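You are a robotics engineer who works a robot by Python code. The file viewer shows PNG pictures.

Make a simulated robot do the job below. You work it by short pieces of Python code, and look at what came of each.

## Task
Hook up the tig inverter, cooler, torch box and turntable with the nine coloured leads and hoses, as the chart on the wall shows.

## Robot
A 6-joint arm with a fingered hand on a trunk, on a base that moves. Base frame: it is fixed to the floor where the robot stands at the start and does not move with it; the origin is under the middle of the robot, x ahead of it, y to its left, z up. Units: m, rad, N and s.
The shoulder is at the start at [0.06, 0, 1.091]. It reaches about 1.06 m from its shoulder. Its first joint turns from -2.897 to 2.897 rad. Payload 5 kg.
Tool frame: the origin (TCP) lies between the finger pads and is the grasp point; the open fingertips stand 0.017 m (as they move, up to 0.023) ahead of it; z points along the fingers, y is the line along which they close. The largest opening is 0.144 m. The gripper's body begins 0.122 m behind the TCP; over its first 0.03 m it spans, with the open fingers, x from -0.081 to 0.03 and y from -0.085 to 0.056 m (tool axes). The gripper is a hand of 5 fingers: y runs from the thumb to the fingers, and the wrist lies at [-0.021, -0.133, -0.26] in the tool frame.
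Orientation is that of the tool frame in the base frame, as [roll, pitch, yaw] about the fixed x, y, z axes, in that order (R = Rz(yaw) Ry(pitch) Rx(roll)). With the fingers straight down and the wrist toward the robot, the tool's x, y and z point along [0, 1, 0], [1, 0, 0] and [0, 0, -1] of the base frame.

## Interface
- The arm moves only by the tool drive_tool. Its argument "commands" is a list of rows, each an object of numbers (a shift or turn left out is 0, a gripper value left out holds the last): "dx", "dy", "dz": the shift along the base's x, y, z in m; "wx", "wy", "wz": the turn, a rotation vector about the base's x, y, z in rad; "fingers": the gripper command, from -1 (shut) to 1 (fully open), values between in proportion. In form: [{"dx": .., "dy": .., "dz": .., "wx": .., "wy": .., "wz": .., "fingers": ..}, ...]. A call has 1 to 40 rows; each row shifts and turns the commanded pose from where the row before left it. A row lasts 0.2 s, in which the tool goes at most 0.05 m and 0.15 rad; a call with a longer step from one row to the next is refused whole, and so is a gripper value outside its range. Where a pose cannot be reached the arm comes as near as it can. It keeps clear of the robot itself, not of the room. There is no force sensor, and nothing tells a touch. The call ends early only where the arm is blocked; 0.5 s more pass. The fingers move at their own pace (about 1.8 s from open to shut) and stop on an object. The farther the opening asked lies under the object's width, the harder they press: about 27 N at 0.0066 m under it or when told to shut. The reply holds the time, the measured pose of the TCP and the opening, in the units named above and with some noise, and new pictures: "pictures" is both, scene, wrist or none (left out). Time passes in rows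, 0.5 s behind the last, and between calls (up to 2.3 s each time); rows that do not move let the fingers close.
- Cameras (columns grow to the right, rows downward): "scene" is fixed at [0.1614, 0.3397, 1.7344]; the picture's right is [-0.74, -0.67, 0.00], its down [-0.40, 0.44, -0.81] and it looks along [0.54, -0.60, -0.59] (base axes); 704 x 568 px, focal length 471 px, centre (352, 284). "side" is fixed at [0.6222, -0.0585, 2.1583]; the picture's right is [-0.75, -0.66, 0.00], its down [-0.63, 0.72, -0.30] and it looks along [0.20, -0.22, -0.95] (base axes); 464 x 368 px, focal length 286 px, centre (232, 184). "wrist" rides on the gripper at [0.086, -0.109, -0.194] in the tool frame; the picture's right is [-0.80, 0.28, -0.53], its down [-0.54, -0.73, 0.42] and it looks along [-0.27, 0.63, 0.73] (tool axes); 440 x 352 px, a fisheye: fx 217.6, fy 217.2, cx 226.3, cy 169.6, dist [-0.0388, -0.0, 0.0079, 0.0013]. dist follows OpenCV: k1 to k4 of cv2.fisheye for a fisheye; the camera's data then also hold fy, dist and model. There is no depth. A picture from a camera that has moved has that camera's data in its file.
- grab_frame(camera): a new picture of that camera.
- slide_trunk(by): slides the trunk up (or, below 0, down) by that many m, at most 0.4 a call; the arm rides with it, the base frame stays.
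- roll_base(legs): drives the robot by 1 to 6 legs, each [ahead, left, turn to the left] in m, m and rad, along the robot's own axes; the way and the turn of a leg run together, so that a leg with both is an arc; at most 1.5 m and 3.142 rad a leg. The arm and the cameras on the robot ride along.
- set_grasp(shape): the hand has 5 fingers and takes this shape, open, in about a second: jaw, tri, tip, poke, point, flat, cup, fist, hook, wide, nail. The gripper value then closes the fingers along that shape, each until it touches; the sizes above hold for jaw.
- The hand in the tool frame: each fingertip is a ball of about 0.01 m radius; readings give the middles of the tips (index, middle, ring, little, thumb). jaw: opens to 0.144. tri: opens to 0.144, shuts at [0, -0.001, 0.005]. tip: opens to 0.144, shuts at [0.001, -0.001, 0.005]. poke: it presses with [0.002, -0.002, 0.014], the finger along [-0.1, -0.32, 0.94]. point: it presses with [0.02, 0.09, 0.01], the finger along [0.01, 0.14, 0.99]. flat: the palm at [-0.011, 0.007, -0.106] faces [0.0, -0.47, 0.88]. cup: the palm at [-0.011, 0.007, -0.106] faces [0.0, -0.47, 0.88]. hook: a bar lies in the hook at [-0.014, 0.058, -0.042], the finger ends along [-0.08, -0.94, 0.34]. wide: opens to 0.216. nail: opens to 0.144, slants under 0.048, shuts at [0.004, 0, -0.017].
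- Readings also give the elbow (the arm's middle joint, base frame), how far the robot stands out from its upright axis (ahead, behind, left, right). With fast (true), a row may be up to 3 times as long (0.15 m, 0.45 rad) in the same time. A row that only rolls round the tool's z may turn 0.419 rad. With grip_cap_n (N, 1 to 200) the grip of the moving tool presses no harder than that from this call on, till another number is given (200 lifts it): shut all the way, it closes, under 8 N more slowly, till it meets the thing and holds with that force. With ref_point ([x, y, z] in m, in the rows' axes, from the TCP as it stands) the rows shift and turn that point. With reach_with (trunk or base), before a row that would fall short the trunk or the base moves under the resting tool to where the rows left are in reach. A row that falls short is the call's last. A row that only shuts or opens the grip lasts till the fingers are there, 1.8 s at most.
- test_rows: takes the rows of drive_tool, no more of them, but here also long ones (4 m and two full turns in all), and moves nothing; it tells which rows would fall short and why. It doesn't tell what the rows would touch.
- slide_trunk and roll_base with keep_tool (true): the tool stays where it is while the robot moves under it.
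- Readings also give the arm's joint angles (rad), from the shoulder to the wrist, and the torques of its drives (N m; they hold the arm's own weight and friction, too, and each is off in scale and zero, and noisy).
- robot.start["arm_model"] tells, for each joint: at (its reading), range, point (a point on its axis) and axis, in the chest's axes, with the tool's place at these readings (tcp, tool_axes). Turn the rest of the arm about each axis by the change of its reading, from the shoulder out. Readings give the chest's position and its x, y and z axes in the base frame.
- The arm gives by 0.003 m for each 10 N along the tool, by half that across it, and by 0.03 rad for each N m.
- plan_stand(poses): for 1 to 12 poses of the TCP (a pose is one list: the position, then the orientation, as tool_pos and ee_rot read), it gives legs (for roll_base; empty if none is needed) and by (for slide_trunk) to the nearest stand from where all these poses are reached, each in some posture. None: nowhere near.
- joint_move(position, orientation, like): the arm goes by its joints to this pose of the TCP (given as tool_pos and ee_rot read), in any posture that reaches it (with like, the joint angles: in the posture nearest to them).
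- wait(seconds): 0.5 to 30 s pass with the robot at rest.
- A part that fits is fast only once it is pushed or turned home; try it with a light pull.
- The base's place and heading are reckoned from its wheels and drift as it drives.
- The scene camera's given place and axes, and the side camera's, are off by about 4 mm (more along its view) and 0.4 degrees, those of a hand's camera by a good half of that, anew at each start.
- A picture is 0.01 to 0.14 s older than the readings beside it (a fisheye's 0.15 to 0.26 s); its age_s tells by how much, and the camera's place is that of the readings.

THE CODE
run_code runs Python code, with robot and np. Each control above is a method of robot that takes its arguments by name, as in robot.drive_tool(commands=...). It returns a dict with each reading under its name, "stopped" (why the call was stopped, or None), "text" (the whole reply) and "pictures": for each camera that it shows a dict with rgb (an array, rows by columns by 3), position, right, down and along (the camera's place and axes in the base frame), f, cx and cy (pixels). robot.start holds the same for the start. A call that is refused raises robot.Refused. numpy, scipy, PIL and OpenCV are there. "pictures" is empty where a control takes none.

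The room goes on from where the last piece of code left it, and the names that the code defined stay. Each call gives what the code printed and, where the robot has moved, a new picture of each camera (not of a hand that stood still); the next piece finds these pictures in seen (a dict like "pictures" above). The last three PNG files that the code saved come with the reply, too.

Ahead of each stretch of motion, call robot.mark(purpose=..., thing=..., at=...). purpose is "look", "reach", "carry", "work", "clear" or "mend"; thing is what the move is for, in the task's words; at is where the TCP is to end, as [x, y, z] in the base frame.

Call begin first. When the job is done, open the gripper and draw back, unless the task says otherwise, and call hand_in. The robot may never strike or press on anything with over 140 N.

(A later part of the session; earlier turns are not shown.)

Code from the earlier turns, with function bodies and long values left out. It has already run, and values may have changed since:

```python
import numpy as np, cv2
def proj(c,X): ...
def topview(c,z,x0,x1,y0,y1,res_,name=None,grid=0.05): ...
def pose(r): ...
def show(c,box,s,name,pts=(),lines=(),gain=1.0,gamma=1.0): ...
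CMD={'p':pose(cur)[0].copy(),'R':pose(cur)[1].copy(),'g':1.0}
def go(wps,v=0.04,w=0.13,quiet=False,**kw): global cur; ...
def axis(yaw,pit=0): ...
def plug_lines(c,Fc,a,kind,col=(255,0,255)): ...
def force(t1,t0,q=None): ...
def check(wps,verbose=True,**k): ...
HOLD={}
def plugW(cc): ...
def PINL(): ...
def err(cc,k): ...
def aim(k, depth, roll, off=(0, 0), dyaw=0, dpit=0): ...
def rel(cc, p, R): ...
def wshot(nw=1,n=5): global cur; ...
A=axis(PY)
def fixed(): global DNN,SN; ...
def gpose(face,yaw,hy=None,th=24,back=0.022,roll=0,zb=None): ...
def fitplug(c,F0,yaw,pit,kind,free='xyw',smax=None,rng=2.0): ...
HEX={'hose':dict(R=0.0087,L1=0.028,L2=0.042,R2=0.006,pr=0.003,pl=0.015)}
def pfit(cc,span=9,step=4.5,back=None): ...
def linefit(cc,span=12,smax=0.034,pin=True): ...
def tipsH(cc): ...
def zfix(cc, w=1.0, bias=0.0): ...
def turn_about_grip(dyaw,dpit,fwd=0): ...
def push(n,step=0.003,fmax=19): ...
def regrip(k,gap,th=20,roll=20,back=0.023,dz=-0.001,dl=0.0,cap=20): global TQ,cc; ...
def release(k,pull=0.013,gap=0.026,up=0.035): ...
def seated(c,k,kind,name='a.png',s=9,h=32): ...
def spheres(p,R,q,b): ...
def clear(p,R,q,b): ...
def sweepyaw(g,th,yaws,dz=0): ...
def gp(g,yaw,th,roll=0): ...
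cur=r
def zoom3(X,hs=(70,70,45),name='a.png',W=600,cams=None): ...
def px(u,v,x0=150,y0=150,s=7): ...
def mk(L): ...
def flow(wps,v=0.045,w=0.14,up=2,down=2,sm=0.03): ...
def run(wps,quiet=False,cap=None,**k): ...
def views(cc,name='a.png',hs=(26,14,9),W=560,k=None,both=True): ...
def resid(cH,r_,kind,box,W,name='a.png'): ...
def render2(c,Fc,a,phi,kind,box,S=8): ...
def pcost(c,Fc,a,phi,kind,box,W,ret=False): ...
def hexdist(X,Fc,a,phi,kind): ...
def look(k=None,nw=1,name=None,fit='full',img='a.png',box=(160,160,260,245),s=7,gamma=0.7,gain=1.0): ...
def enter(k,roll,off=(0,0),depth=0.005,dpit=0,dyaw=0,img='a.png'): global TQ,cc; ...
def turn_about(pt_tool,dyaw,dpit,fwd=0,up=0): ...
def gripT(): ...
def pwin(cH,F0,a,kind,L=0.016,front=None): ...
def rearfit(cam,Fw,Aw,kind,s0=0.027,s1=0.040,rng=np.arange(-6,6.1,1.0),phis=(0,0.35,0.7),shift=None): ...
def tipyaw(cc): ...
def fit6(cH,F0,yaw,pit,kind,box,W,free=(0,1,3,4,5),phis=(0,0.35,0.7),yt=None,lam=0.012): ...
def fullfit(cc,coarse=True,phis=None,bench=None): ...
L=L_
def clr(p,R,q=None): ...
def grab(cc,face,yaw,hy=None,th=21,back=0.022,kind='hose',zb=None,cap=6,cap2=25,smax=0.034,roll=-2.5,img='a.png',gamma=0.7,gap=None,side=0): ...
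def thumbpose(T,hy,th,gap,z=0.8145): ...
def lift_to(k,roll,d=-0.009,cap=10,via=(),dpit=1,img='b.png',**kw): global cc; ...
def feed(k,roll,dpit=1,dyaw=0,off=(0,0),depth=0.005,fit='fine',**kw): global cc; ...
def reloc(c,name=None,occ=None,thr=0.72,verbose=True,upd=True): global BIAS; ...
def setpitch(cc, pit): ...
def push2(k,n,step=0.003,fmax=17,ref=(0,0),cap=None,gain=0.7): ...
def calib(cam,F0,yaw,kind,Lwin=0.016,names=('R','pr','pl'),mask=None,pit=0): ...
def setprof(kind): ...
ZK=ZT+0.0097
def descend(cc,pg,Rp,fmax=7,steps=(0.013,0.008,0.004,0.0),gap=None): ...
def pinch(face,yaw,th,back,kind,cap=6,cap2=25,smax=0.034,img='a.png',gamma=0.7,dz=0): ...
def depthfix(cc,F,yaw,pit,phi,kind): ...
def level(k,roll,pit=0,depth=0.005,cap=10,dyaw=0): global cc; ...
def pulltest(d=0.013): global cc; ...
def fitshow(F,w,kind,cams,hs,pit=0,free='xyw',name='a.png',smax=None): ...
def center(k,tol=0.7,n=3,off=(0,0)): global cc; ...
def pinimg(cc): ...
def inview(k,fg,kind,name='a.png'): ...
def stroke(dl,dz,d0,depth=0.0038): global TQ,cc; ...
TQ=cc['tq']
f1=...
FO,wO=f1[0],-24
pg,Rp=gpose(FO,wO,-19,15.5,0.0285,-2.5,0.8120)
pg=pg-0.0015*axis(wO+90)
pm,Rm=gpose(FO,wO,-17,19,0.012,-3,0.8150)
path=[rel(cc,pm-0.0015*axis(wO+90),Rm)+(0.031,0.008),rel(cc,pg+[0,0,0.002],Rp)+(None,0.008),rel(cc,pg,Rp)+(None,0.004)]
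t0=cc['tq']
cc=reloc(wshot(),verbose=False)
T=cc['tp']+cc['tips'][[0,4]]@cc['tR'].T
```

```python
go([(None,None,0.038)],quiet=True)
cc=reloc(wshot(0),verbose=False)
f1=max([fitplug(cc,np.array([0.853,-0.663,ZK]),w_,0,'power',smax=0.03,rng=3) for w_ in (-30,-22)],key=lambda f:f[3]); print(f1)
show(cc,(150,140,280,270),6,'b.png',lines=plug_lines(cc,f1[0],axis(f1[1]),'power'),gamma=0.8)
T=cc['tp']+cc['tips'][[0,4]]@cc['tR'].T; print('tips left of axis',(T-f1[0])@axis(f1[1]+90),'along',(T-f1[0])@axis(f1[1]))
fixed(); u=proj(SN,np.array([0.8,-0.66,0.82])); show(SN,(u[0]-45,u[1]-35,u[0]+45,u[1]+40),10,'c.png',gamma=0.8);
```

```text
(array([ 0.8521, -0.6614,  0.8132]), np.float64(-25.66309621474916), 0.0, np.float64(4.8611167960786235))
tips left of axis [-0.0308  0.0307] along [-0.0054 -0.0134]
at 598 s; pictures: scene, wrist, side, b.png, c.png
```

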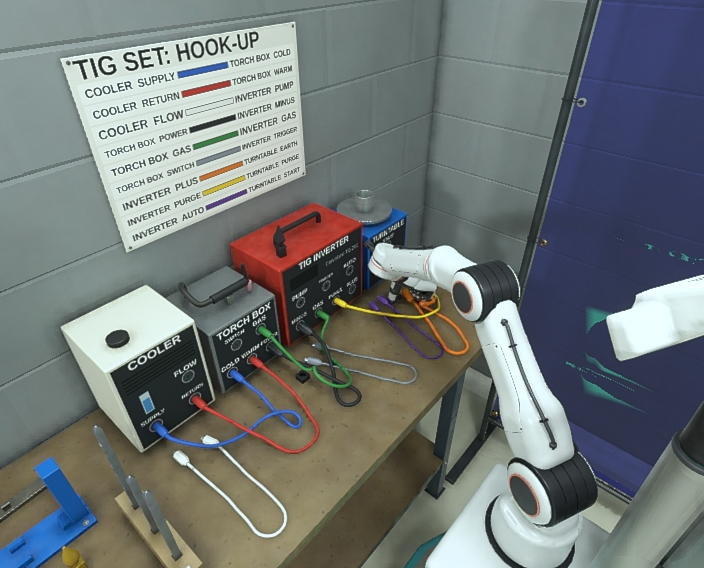

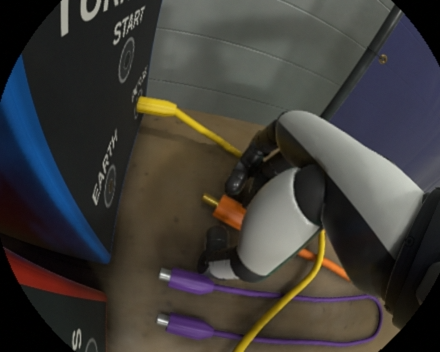

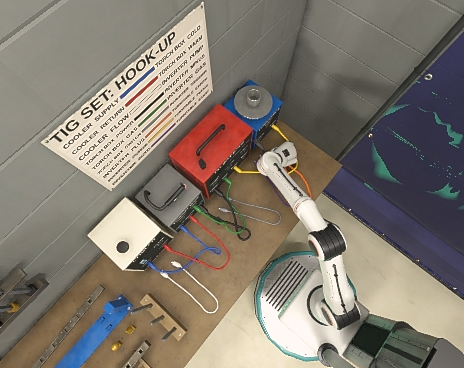

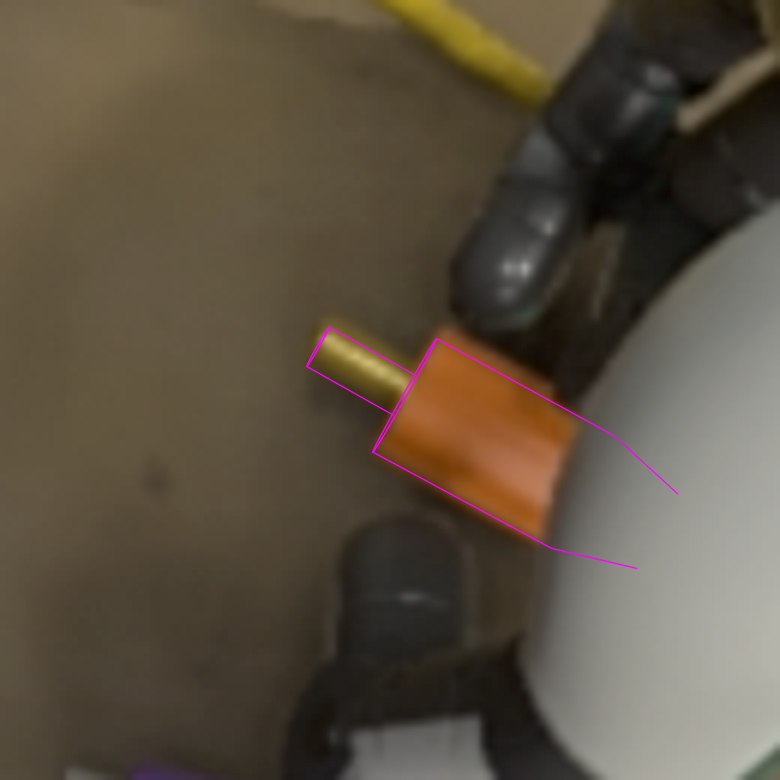

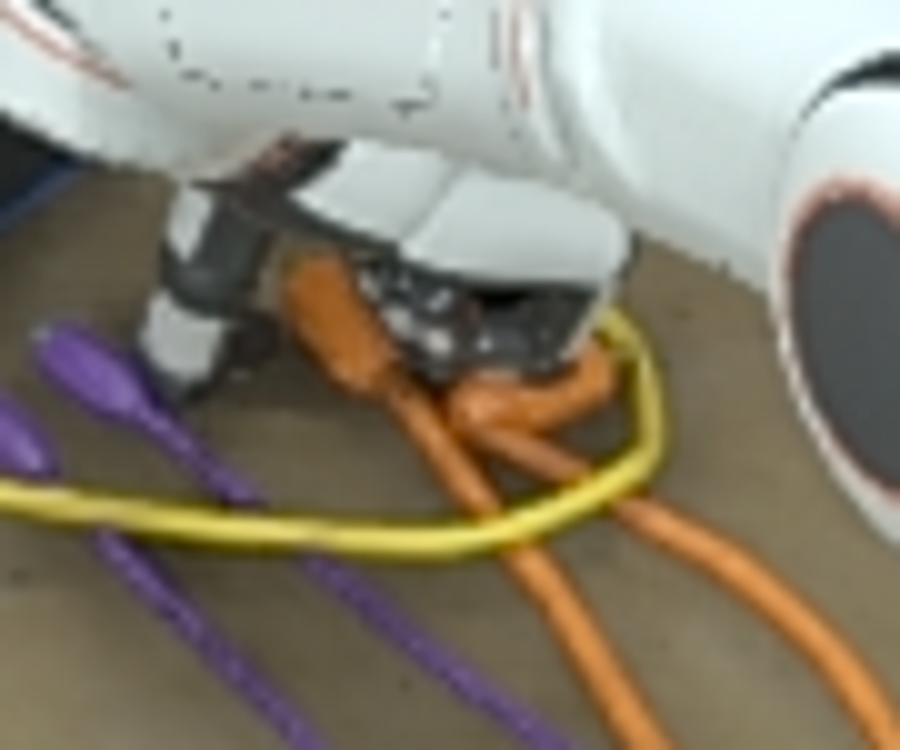

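```python
FO,wO=f1[0],-25.7
pg,Rp=gpose(FO,wO,-25,14,0.0285,-2.5,0.8122); pg=pg-0.002*axis(wO+90)
path=[rel(cc,pg+[0,0,0.002],Rp)+(None,0.008),rel(cc,pg,Rp)+(None,0.004)]; assert check(path)
t0=cc['tq']; go(path,w=0.1,quiet=True); print(force(cur['joint torques'],t0))
go([(None,None,-1)],grip_cap_n=7,quiet=True); print(cur['finger_gap'])
cc=reloc(wshot(),verbose=False); T=cc['tp']+cc['tips'][[0,4]]@cc['tR'].T; print(T); show(cc,(165,150,275,255),7,'a.png',gamma=0.8);
```

```text
rows 4 ikerr 0.0000 jump 0.05 marg 1.18 qend [ 0.41  0.71  1.37 -1.18  1.22  1.78] clear {'cam-inv': 15, 'cam-tt': 28}
[2.1 3.2 2.9]
0.0193
[[ 0.8226 -0.6648  0.8122]
 [ 0.8378 -0.6276  0.8121]]
at 601 s; pictures: scene, wrist, side, a.png
```

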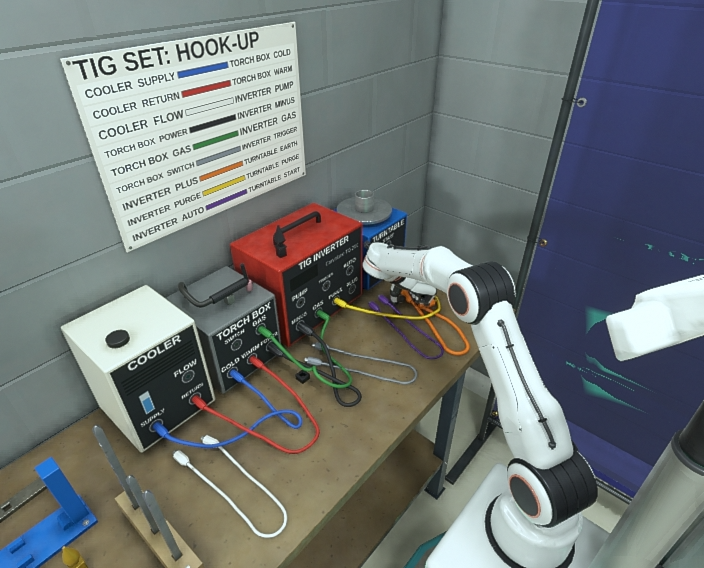

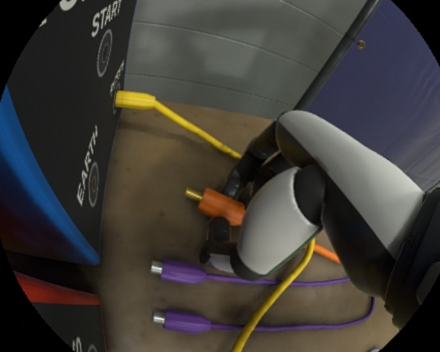

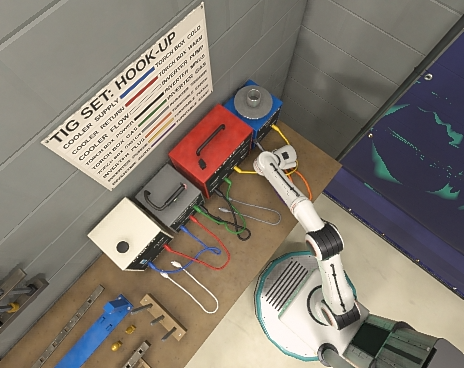

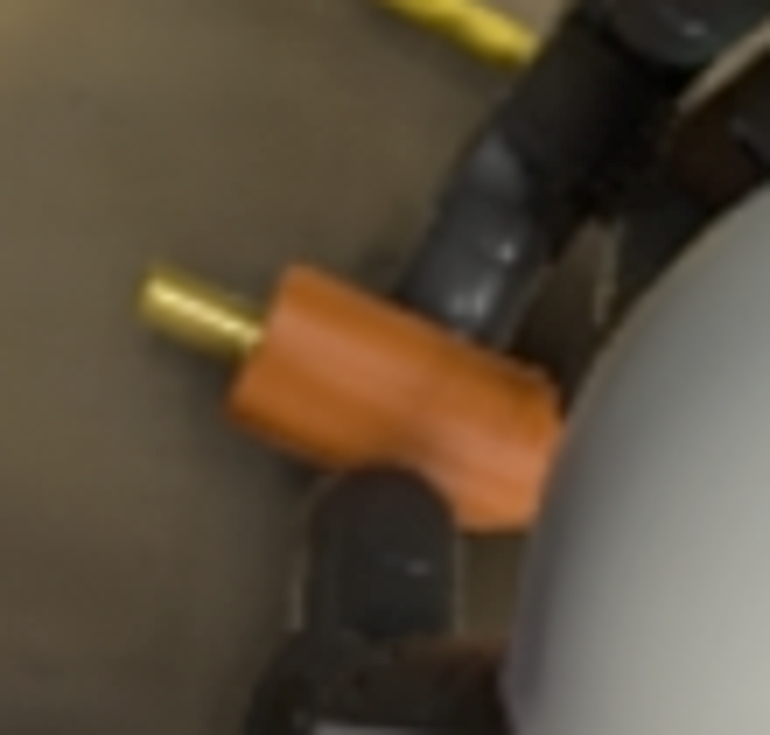

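```python
robot.mark(purpose='carry',thing='first plug of the orange lead',at=aim('PLUS',0,26)[0].tolist())
path=[rel(cc,*gp([0.853,-0.653,0.8128],-20,18,-2.5))+(-1,0.012),rel(cc,*gp([0.868,-0.656,0.8128],-15,26,-3))+(None,0.012)]; assert check(path)
t0=cc['tq']; go(path,w=0.08,grip_cap_n=9,quiet=True); print(cur['finger_gap'],force(cur['joint torques'],t0))
th=26; cc=pinch(np.array([0.894,-0.663,ZK]),-17,th,0.026,'power',cap=25,cap2=None,smax=0.04,gamma=0.8); print(pinimg(cc)); HB=dict(HOLD)
```

```text
rows 5 ikerr 0.0000 jump 0.14 marg 0.89 qend [ 0.43  0.65  1.52 -1.31  0.82  2.11] clear {'cam-inv': 13}
0.0161 [-7.2  2.3  5.4]
gap 0.0152 0.0152 tips z [0.8134 0.8131]
bench: dz bias 5.4 dyaw -3.3
bench: dz bias 5.4 dyaw -3.3
fit 4.21 F [21.9 -0.7 16.8] yaw -2.3 (tips 1.0) pit 0.6 phi 34 contact [7.9 7.8] back 26.5 sink 0.3
(array([187.271 , 194.1928]), array([202.0369, 200.0153]))
at 604 s; pictures: scene, wrist, side, a.png
```

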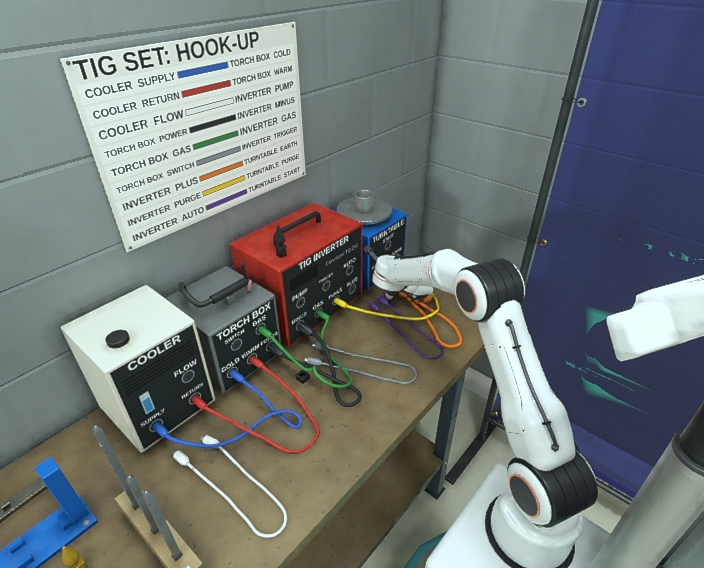

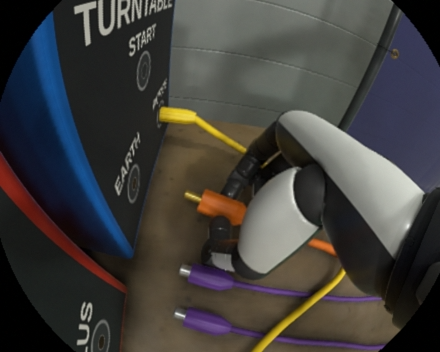

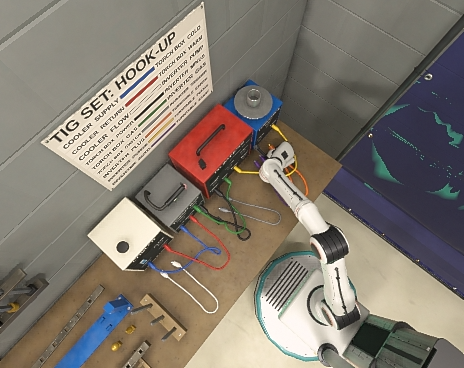

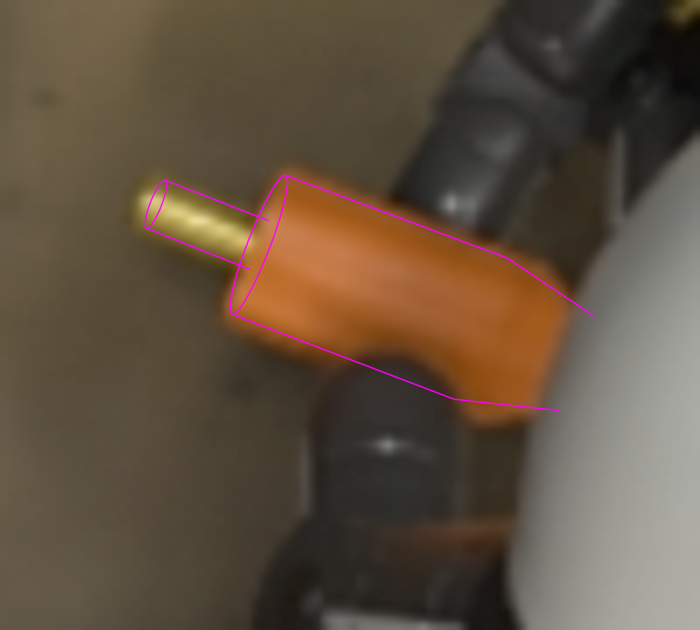

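```python
HOLD.update(zb=0.0012,dyaw=-3); fullfit(cc); print(plugW(cc)); fixed(); views(cc,hs=(32,16,10)); print(HEX, cur['fingertips'])
```

```text
fit 3.13 F [21.7  2.5 22.7] yaw -0.4 (tips 1.0) pit 6.3 phi 34 contact [7.7 7.8] back 26.7 sink -3.0
(array([ 0.8925, -0.6602,  0.8189]), array([ 0.9624, -0.2533,  0.0979]))
{'hose': {'R': 0.0087, 'L1': 0.028, 'L2': 0.042, 'R2': 0.006, 'pr': 0.003, 'pl': 0.0156}, 'power': {'R': 0.0118, 'L1': 0.035, 'L2': 0.05, 'R2': 0.008, 'pr': 0.0039, 'pl': 0.0174}, 'signal': {'R': np.float64(0.00919975438226577), 'L1': np.float64(0.028214138975923116), 'L2': 0.04, 'R2': 0.0055, 'pr': np.float64(0.005320371135421998), 'pl': np.float64(0.009016387686139745)}} [[0.0032, 0.0145, -0.016], [-0.0115, -0.0028, -0.0836], [-0.0359, -0.0062, -0.0926], [-0.0527, -0.0075, -0.0994], [0.0035, -0.0218, -0.0181]]
at 604 s; pictures: a.png
```

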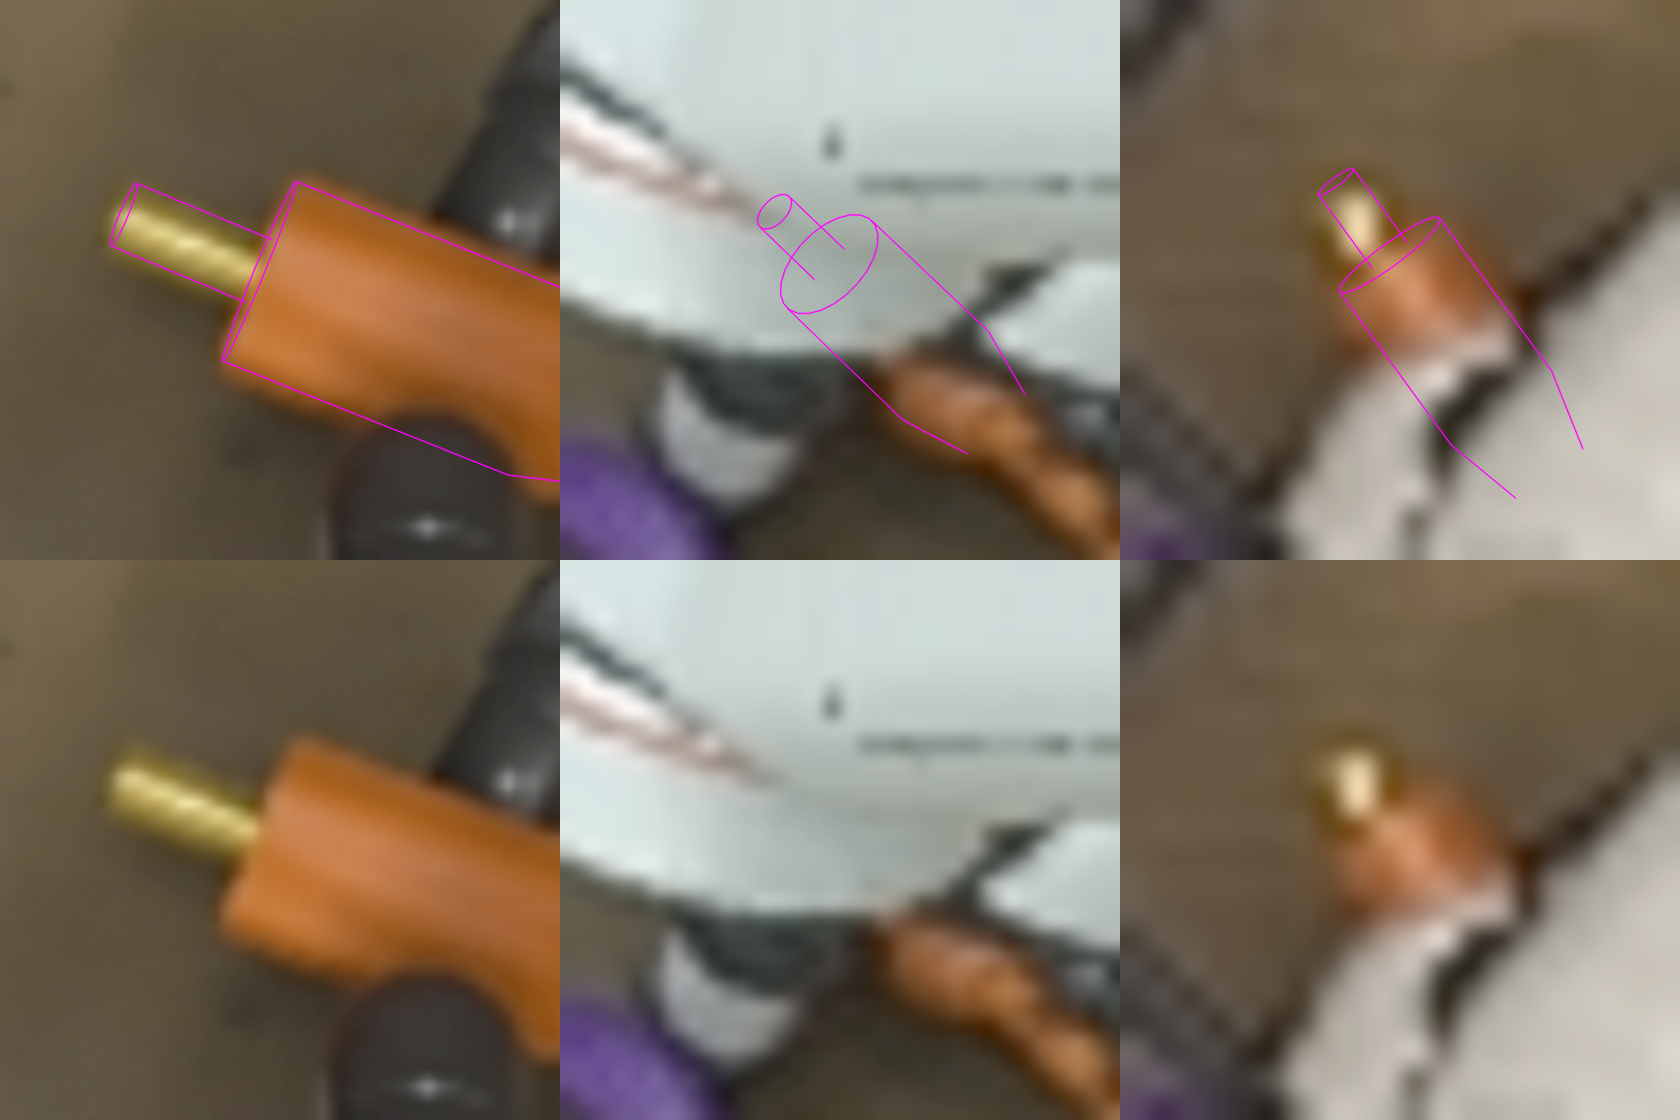

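```python
k='PLUS'; roll=27
q0=np.array(cur['joint angles']); print([ (r_,)+clr(*aim(k,PINL()+0.005,r_))[2:] for r_ in (20,27,32)])
lift_to(k,roll,d=-0.011,cap=22,via=[gp([0.866,-0.645,0.855],-13,26,0)+(None,0.02),gp([0.868,-0.58,0.872],-4,25,14)+(None,0.03)],dpit=2,zo=0.005,thing='first plug of the orange lead',fit=None,gamma=0.9)
fullfit(cc); err(cc,k); print(pinimg(cc)); fixed(); views(cc,k=k,hs=(30,16,10))
```

```text
[(20, 'cam-inv', -1), (27, 'cam-inv', 2), (32, 'cam-inv', 2)]
rings 4 corr [-0.1  1.3  0.4] gap 0.0143 PLUS tip depth -12.1 left 1.4 up -1.5 mm | yaw -0.8 pit 2.7 | face gap 29.0
fit 3.83 F [22.2  2.3 21.6] yaw 0.7 (tips 2.1) pit 10.6 phi 41 contact [8.4 8.3] back 26.8 sink -0.2
PLUS tip depth -11.8 left 1.5 up -1.3 mm | yaw -1.7 pit 7.0 | face gap 28.6
(array([185.6947, 193.2165]), array([200.9456, 199.9326]))
at 607 s; pictures: scene, wrist, side, b.png, a.png
```

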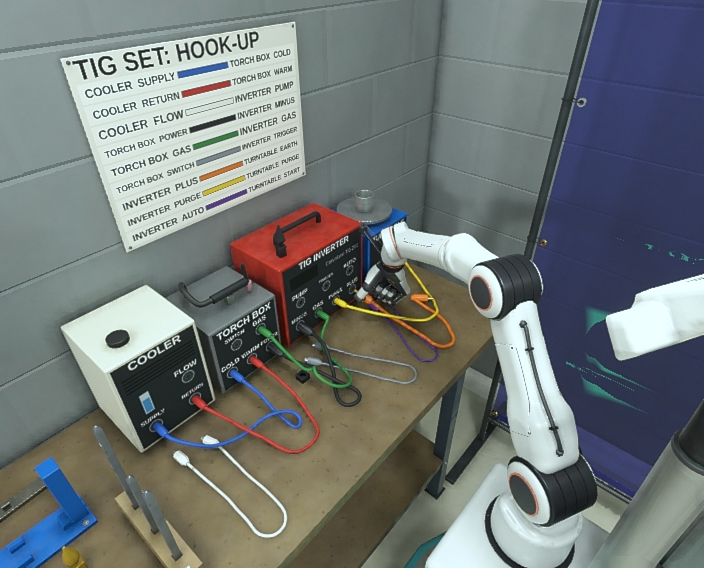

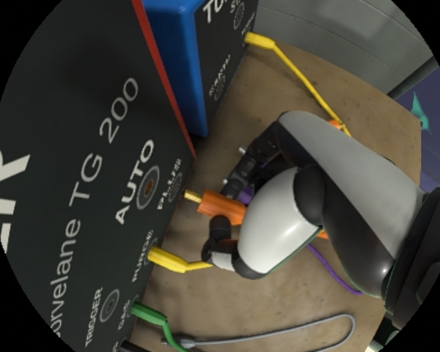

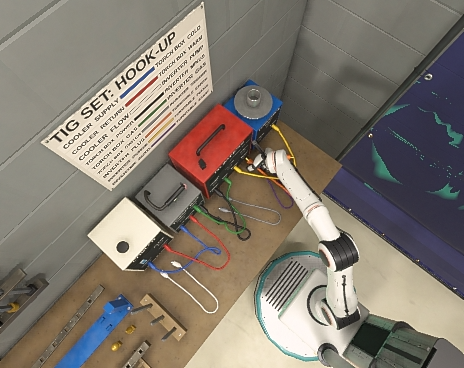

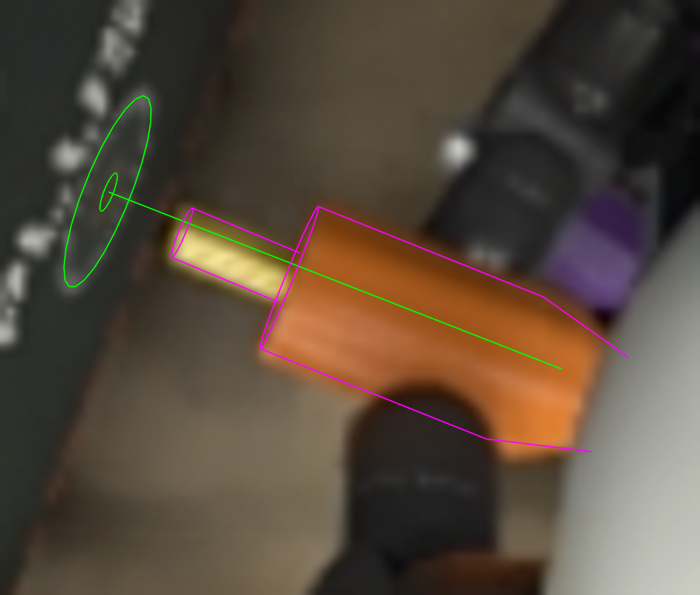

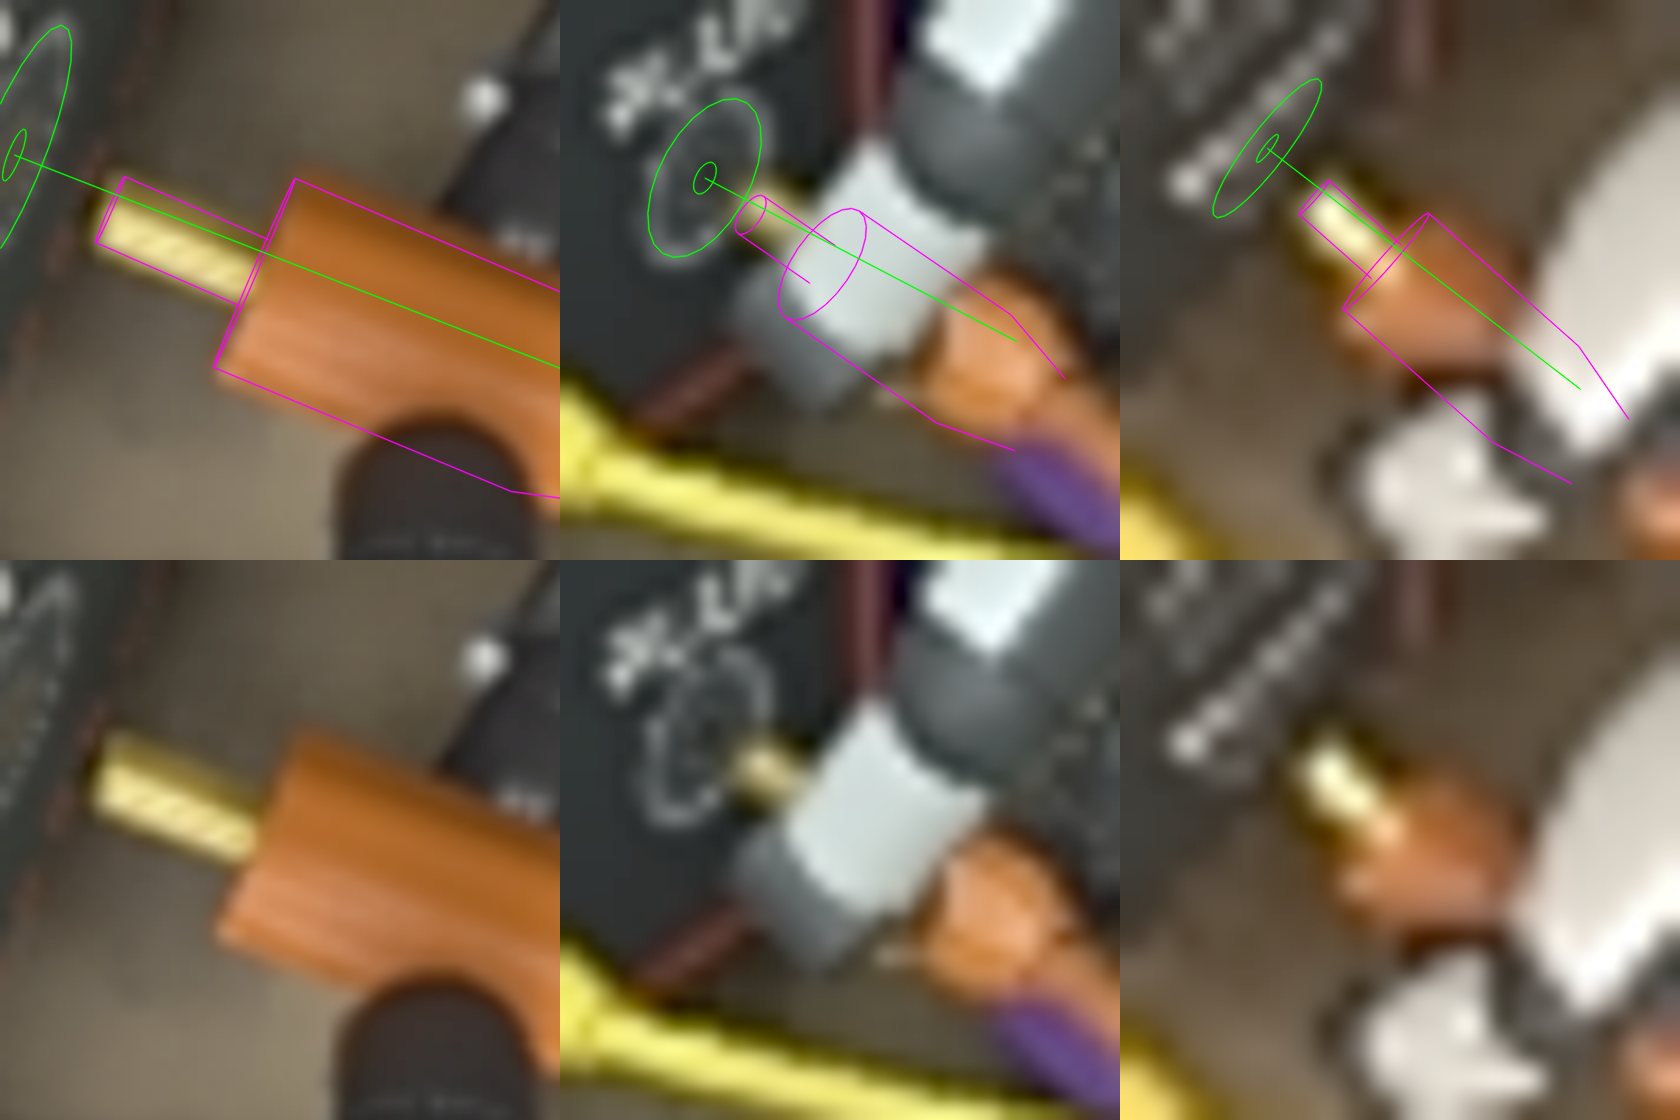

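```python
u=proj(SN,np.array([0.82,-0.57,0.83])); show(SN,(u[0]-65,u[1]-40,u[0]+75,u[1]+60),8,'a.png',gamma=0.8)
topview(DNN,0.815,0.55,0.98,-0.85,-0.35,0.0006,'b.png')
show(cc,(170,110,380,310),5,'c.png',gamma=0.75);
```

```text
at 607 s; pictures: a.png, b.png, c.png
```

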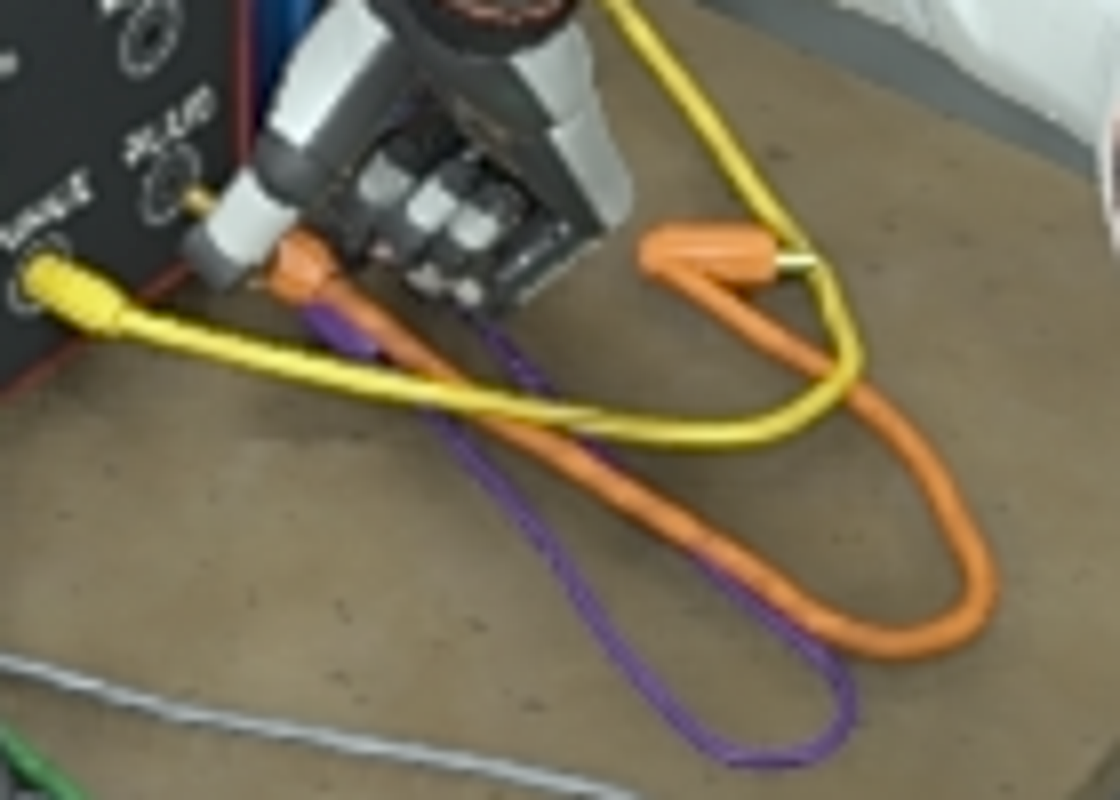

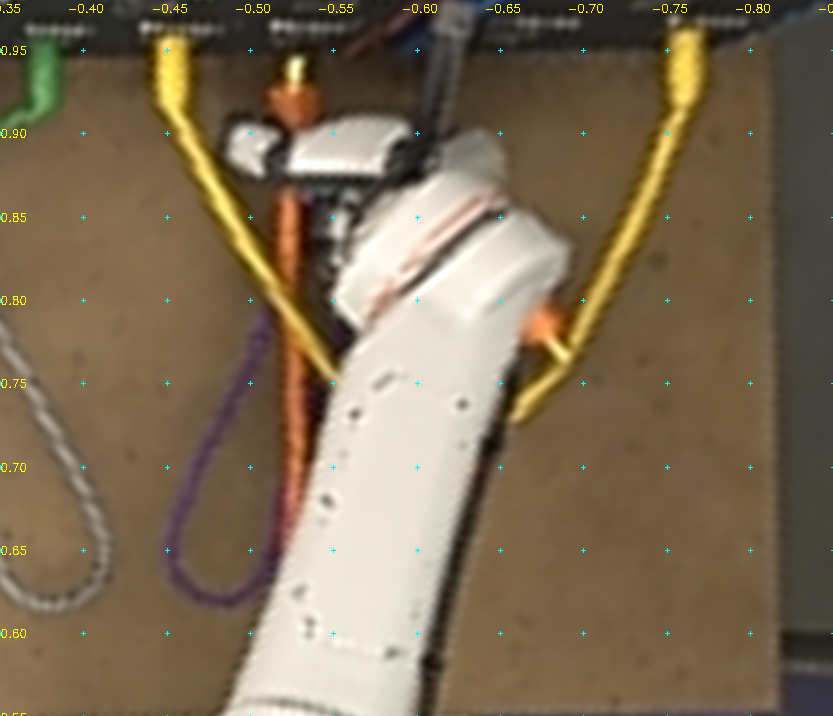

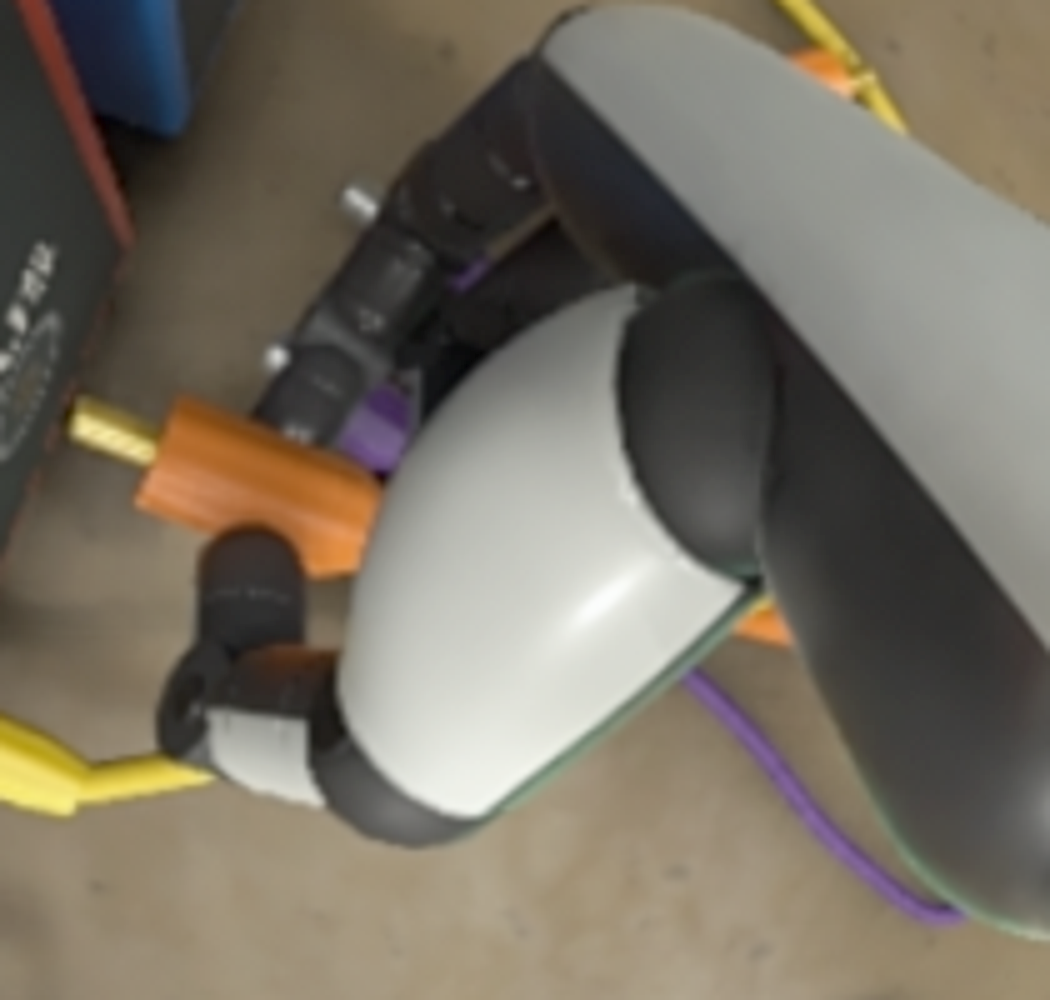

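```python
HOLD['zb']=-0.0018; fullfit(cc,False,(HOLD['phi'],)); setpitch(cc,HOLD['pit']-2); err(cc,k); print(HOLD)
dp=HOLD['pit']-2
print(clr(*aim(k,0.005,roll,dpit=dp))[2:])
go([rel(cc,*aim(k,-0.009,roll,dpit=dp))+(None,0.005),rel(cc,*aim(k,-0.005,roll,dpit=dp))+(None,0.004)],quiet=True)
cc=look(k,fit=None,img='b.png',gamma=0.9); fixed(); views(cc,k=k,hs=(30,10,10)); print(np.round((pose(cur)[0]-CMD['p'])*1e3,1))
```

```text
fit 3.69 F [21.6  4.  24.6] yaw 0.8 (tips 2.1) pit 10.5 phi 40 contact [8.4 8.4] back 26.7 sink -3.2
PLUS tip depth -12.1 left 1.5 up 0.4 mm | yaw -1.7 pit 4.7 | face gap 28.9
{'th': 26, 'kind': 'power', 'F': array([0.0217, 0.0034, 0.0236]), 'yaw': np.float64(-0.3538609789036386), 'pit': np.float64(8.482013693549007), 'back': np.float64(0.026735533218874247), 'phi': np.float64(0.7041327484632862), 'zb': -0.0018, 'dyaw': -3}
('cam-inv', 23)
rings 3 corr [0.5 1.5 0.2] gap 0.0143 PLUS tip depth -4.4 left -0.4 up -1.2 mm | yaw -0.2 pit 6.3 | face gap 21.2
[0.4 4.7 0.4]
at 609 s; pictures: scene, wrist, side, b.png, a.png
```

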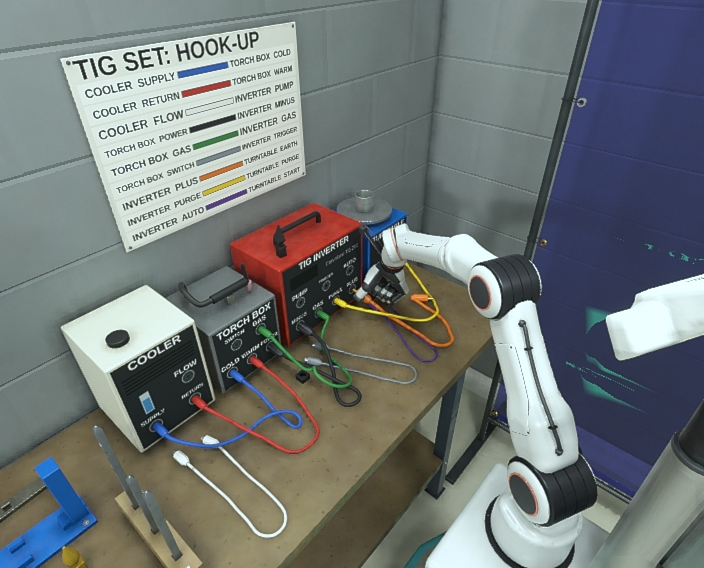

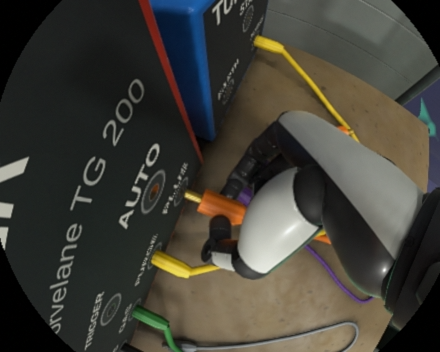

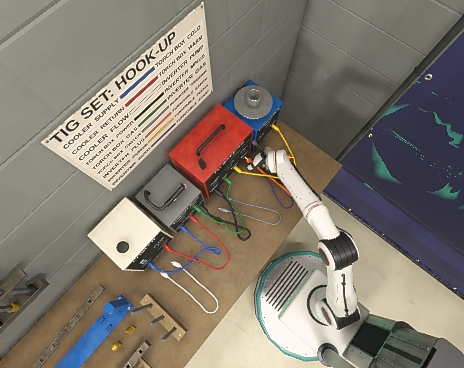

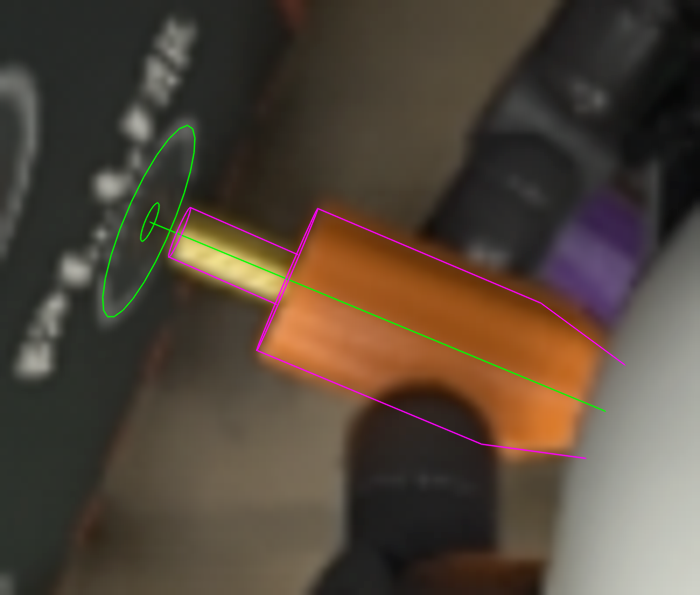

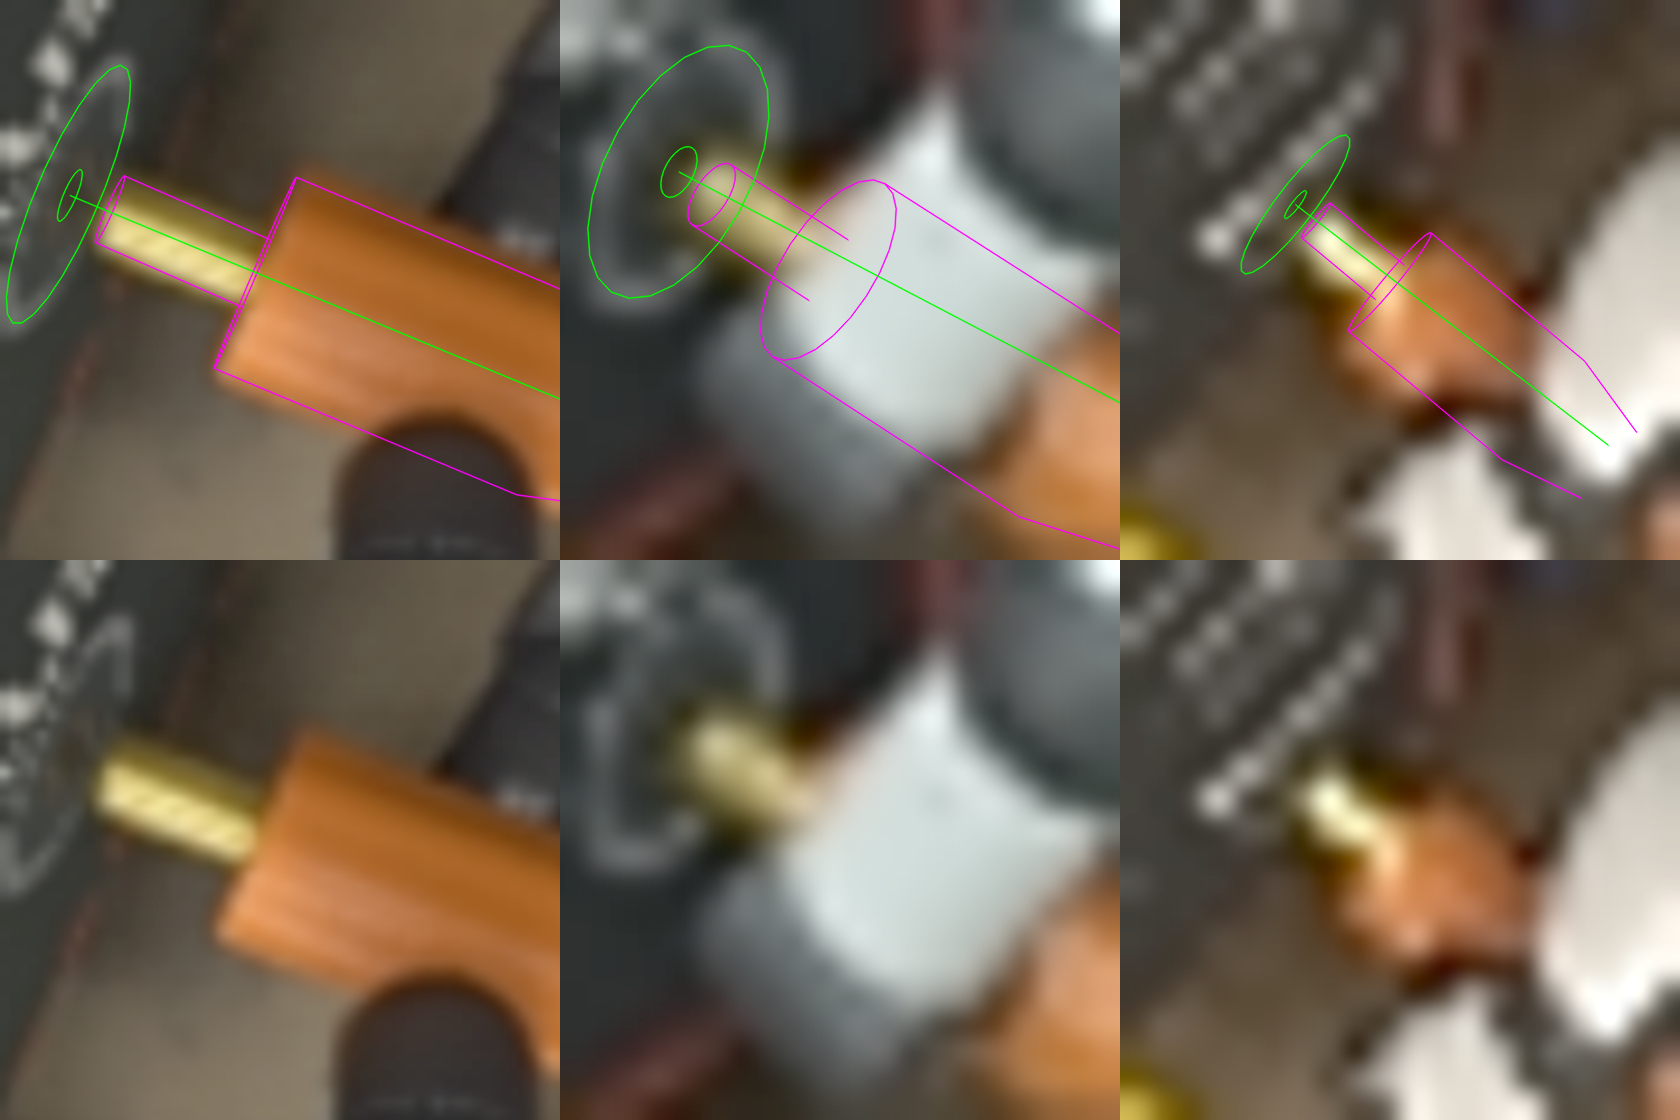

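```python
stroke(0.0002,0.0001,-0.0044,depth=0.0045)
```

```text
rings 4 corr [0.6 0.9 0.2] gap 0.0144 PLUS tip depth 4.5 left -1.3 up -2.1 mm | yaw -0.2 pit 6.4 | face gap 12.3
[-2.2 -0.3 -1.5]
at 610 s; pictures: scene, wrist, side, a.png
```

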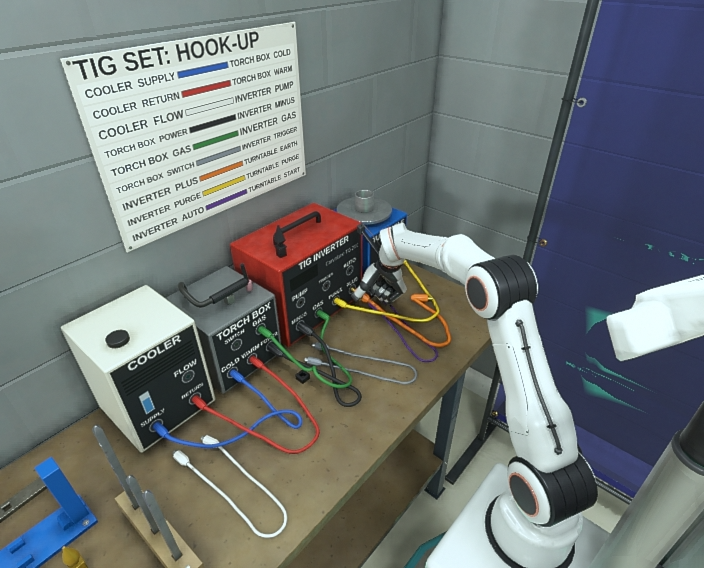

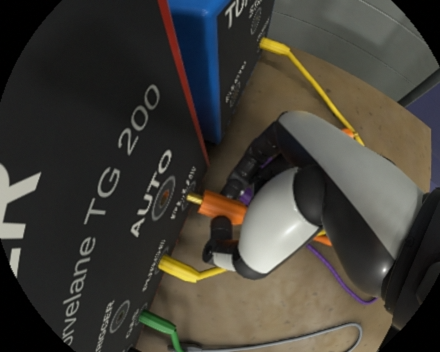

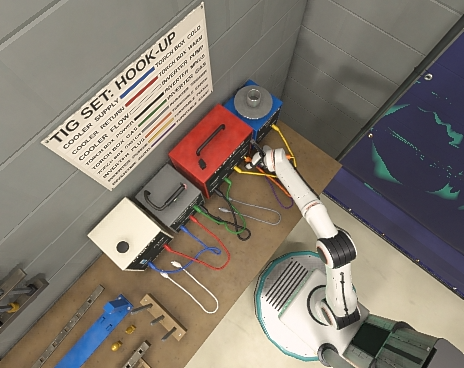

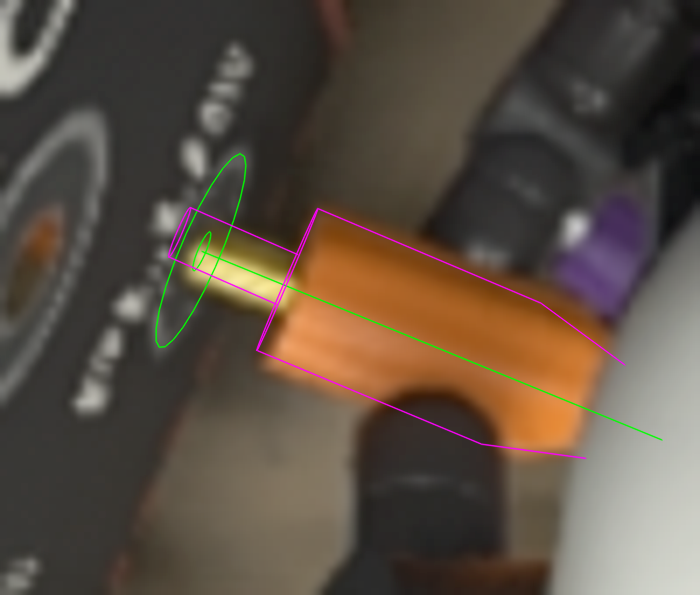

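```python
go([(CMD['p']+[0,0,0.0062]+L*0.0018+A*0.001,None,-1,0.003)],grip_cap_n=14,quiet=True); print(force(cur['joint torques'],TQ))
a_=axis(HOLD['yaw'],HOLD['pit']); gH=HOLD['F']-a_*HOLD['back']; HOLD.update(pit=2,yaw=1,back=HOLD['back']-0.001); HOLD['F']=gH+axis(1,2)*HOLD['back']
cc=look(k,fit=None,img='b.png',gamma=0.9); inview(k,0.0125,'power')
```

```text
[-4.7 -1.  -3.2]
rings 3 corr [0.4 1.6 0.1] gap 0.0143 PLUS tip depth 4.2 left 3.1 up -0.9 mm | yaw 3.9 pit 1.1 | face gap 12.7
[[-0.0355, -0.016, -0.0143], [-0.0389, 0.0164, 0.0049]] [ 0.4  2.8 -1.7]
at 612 s; pictures: scene, wrist, side, b.png, a.png
```

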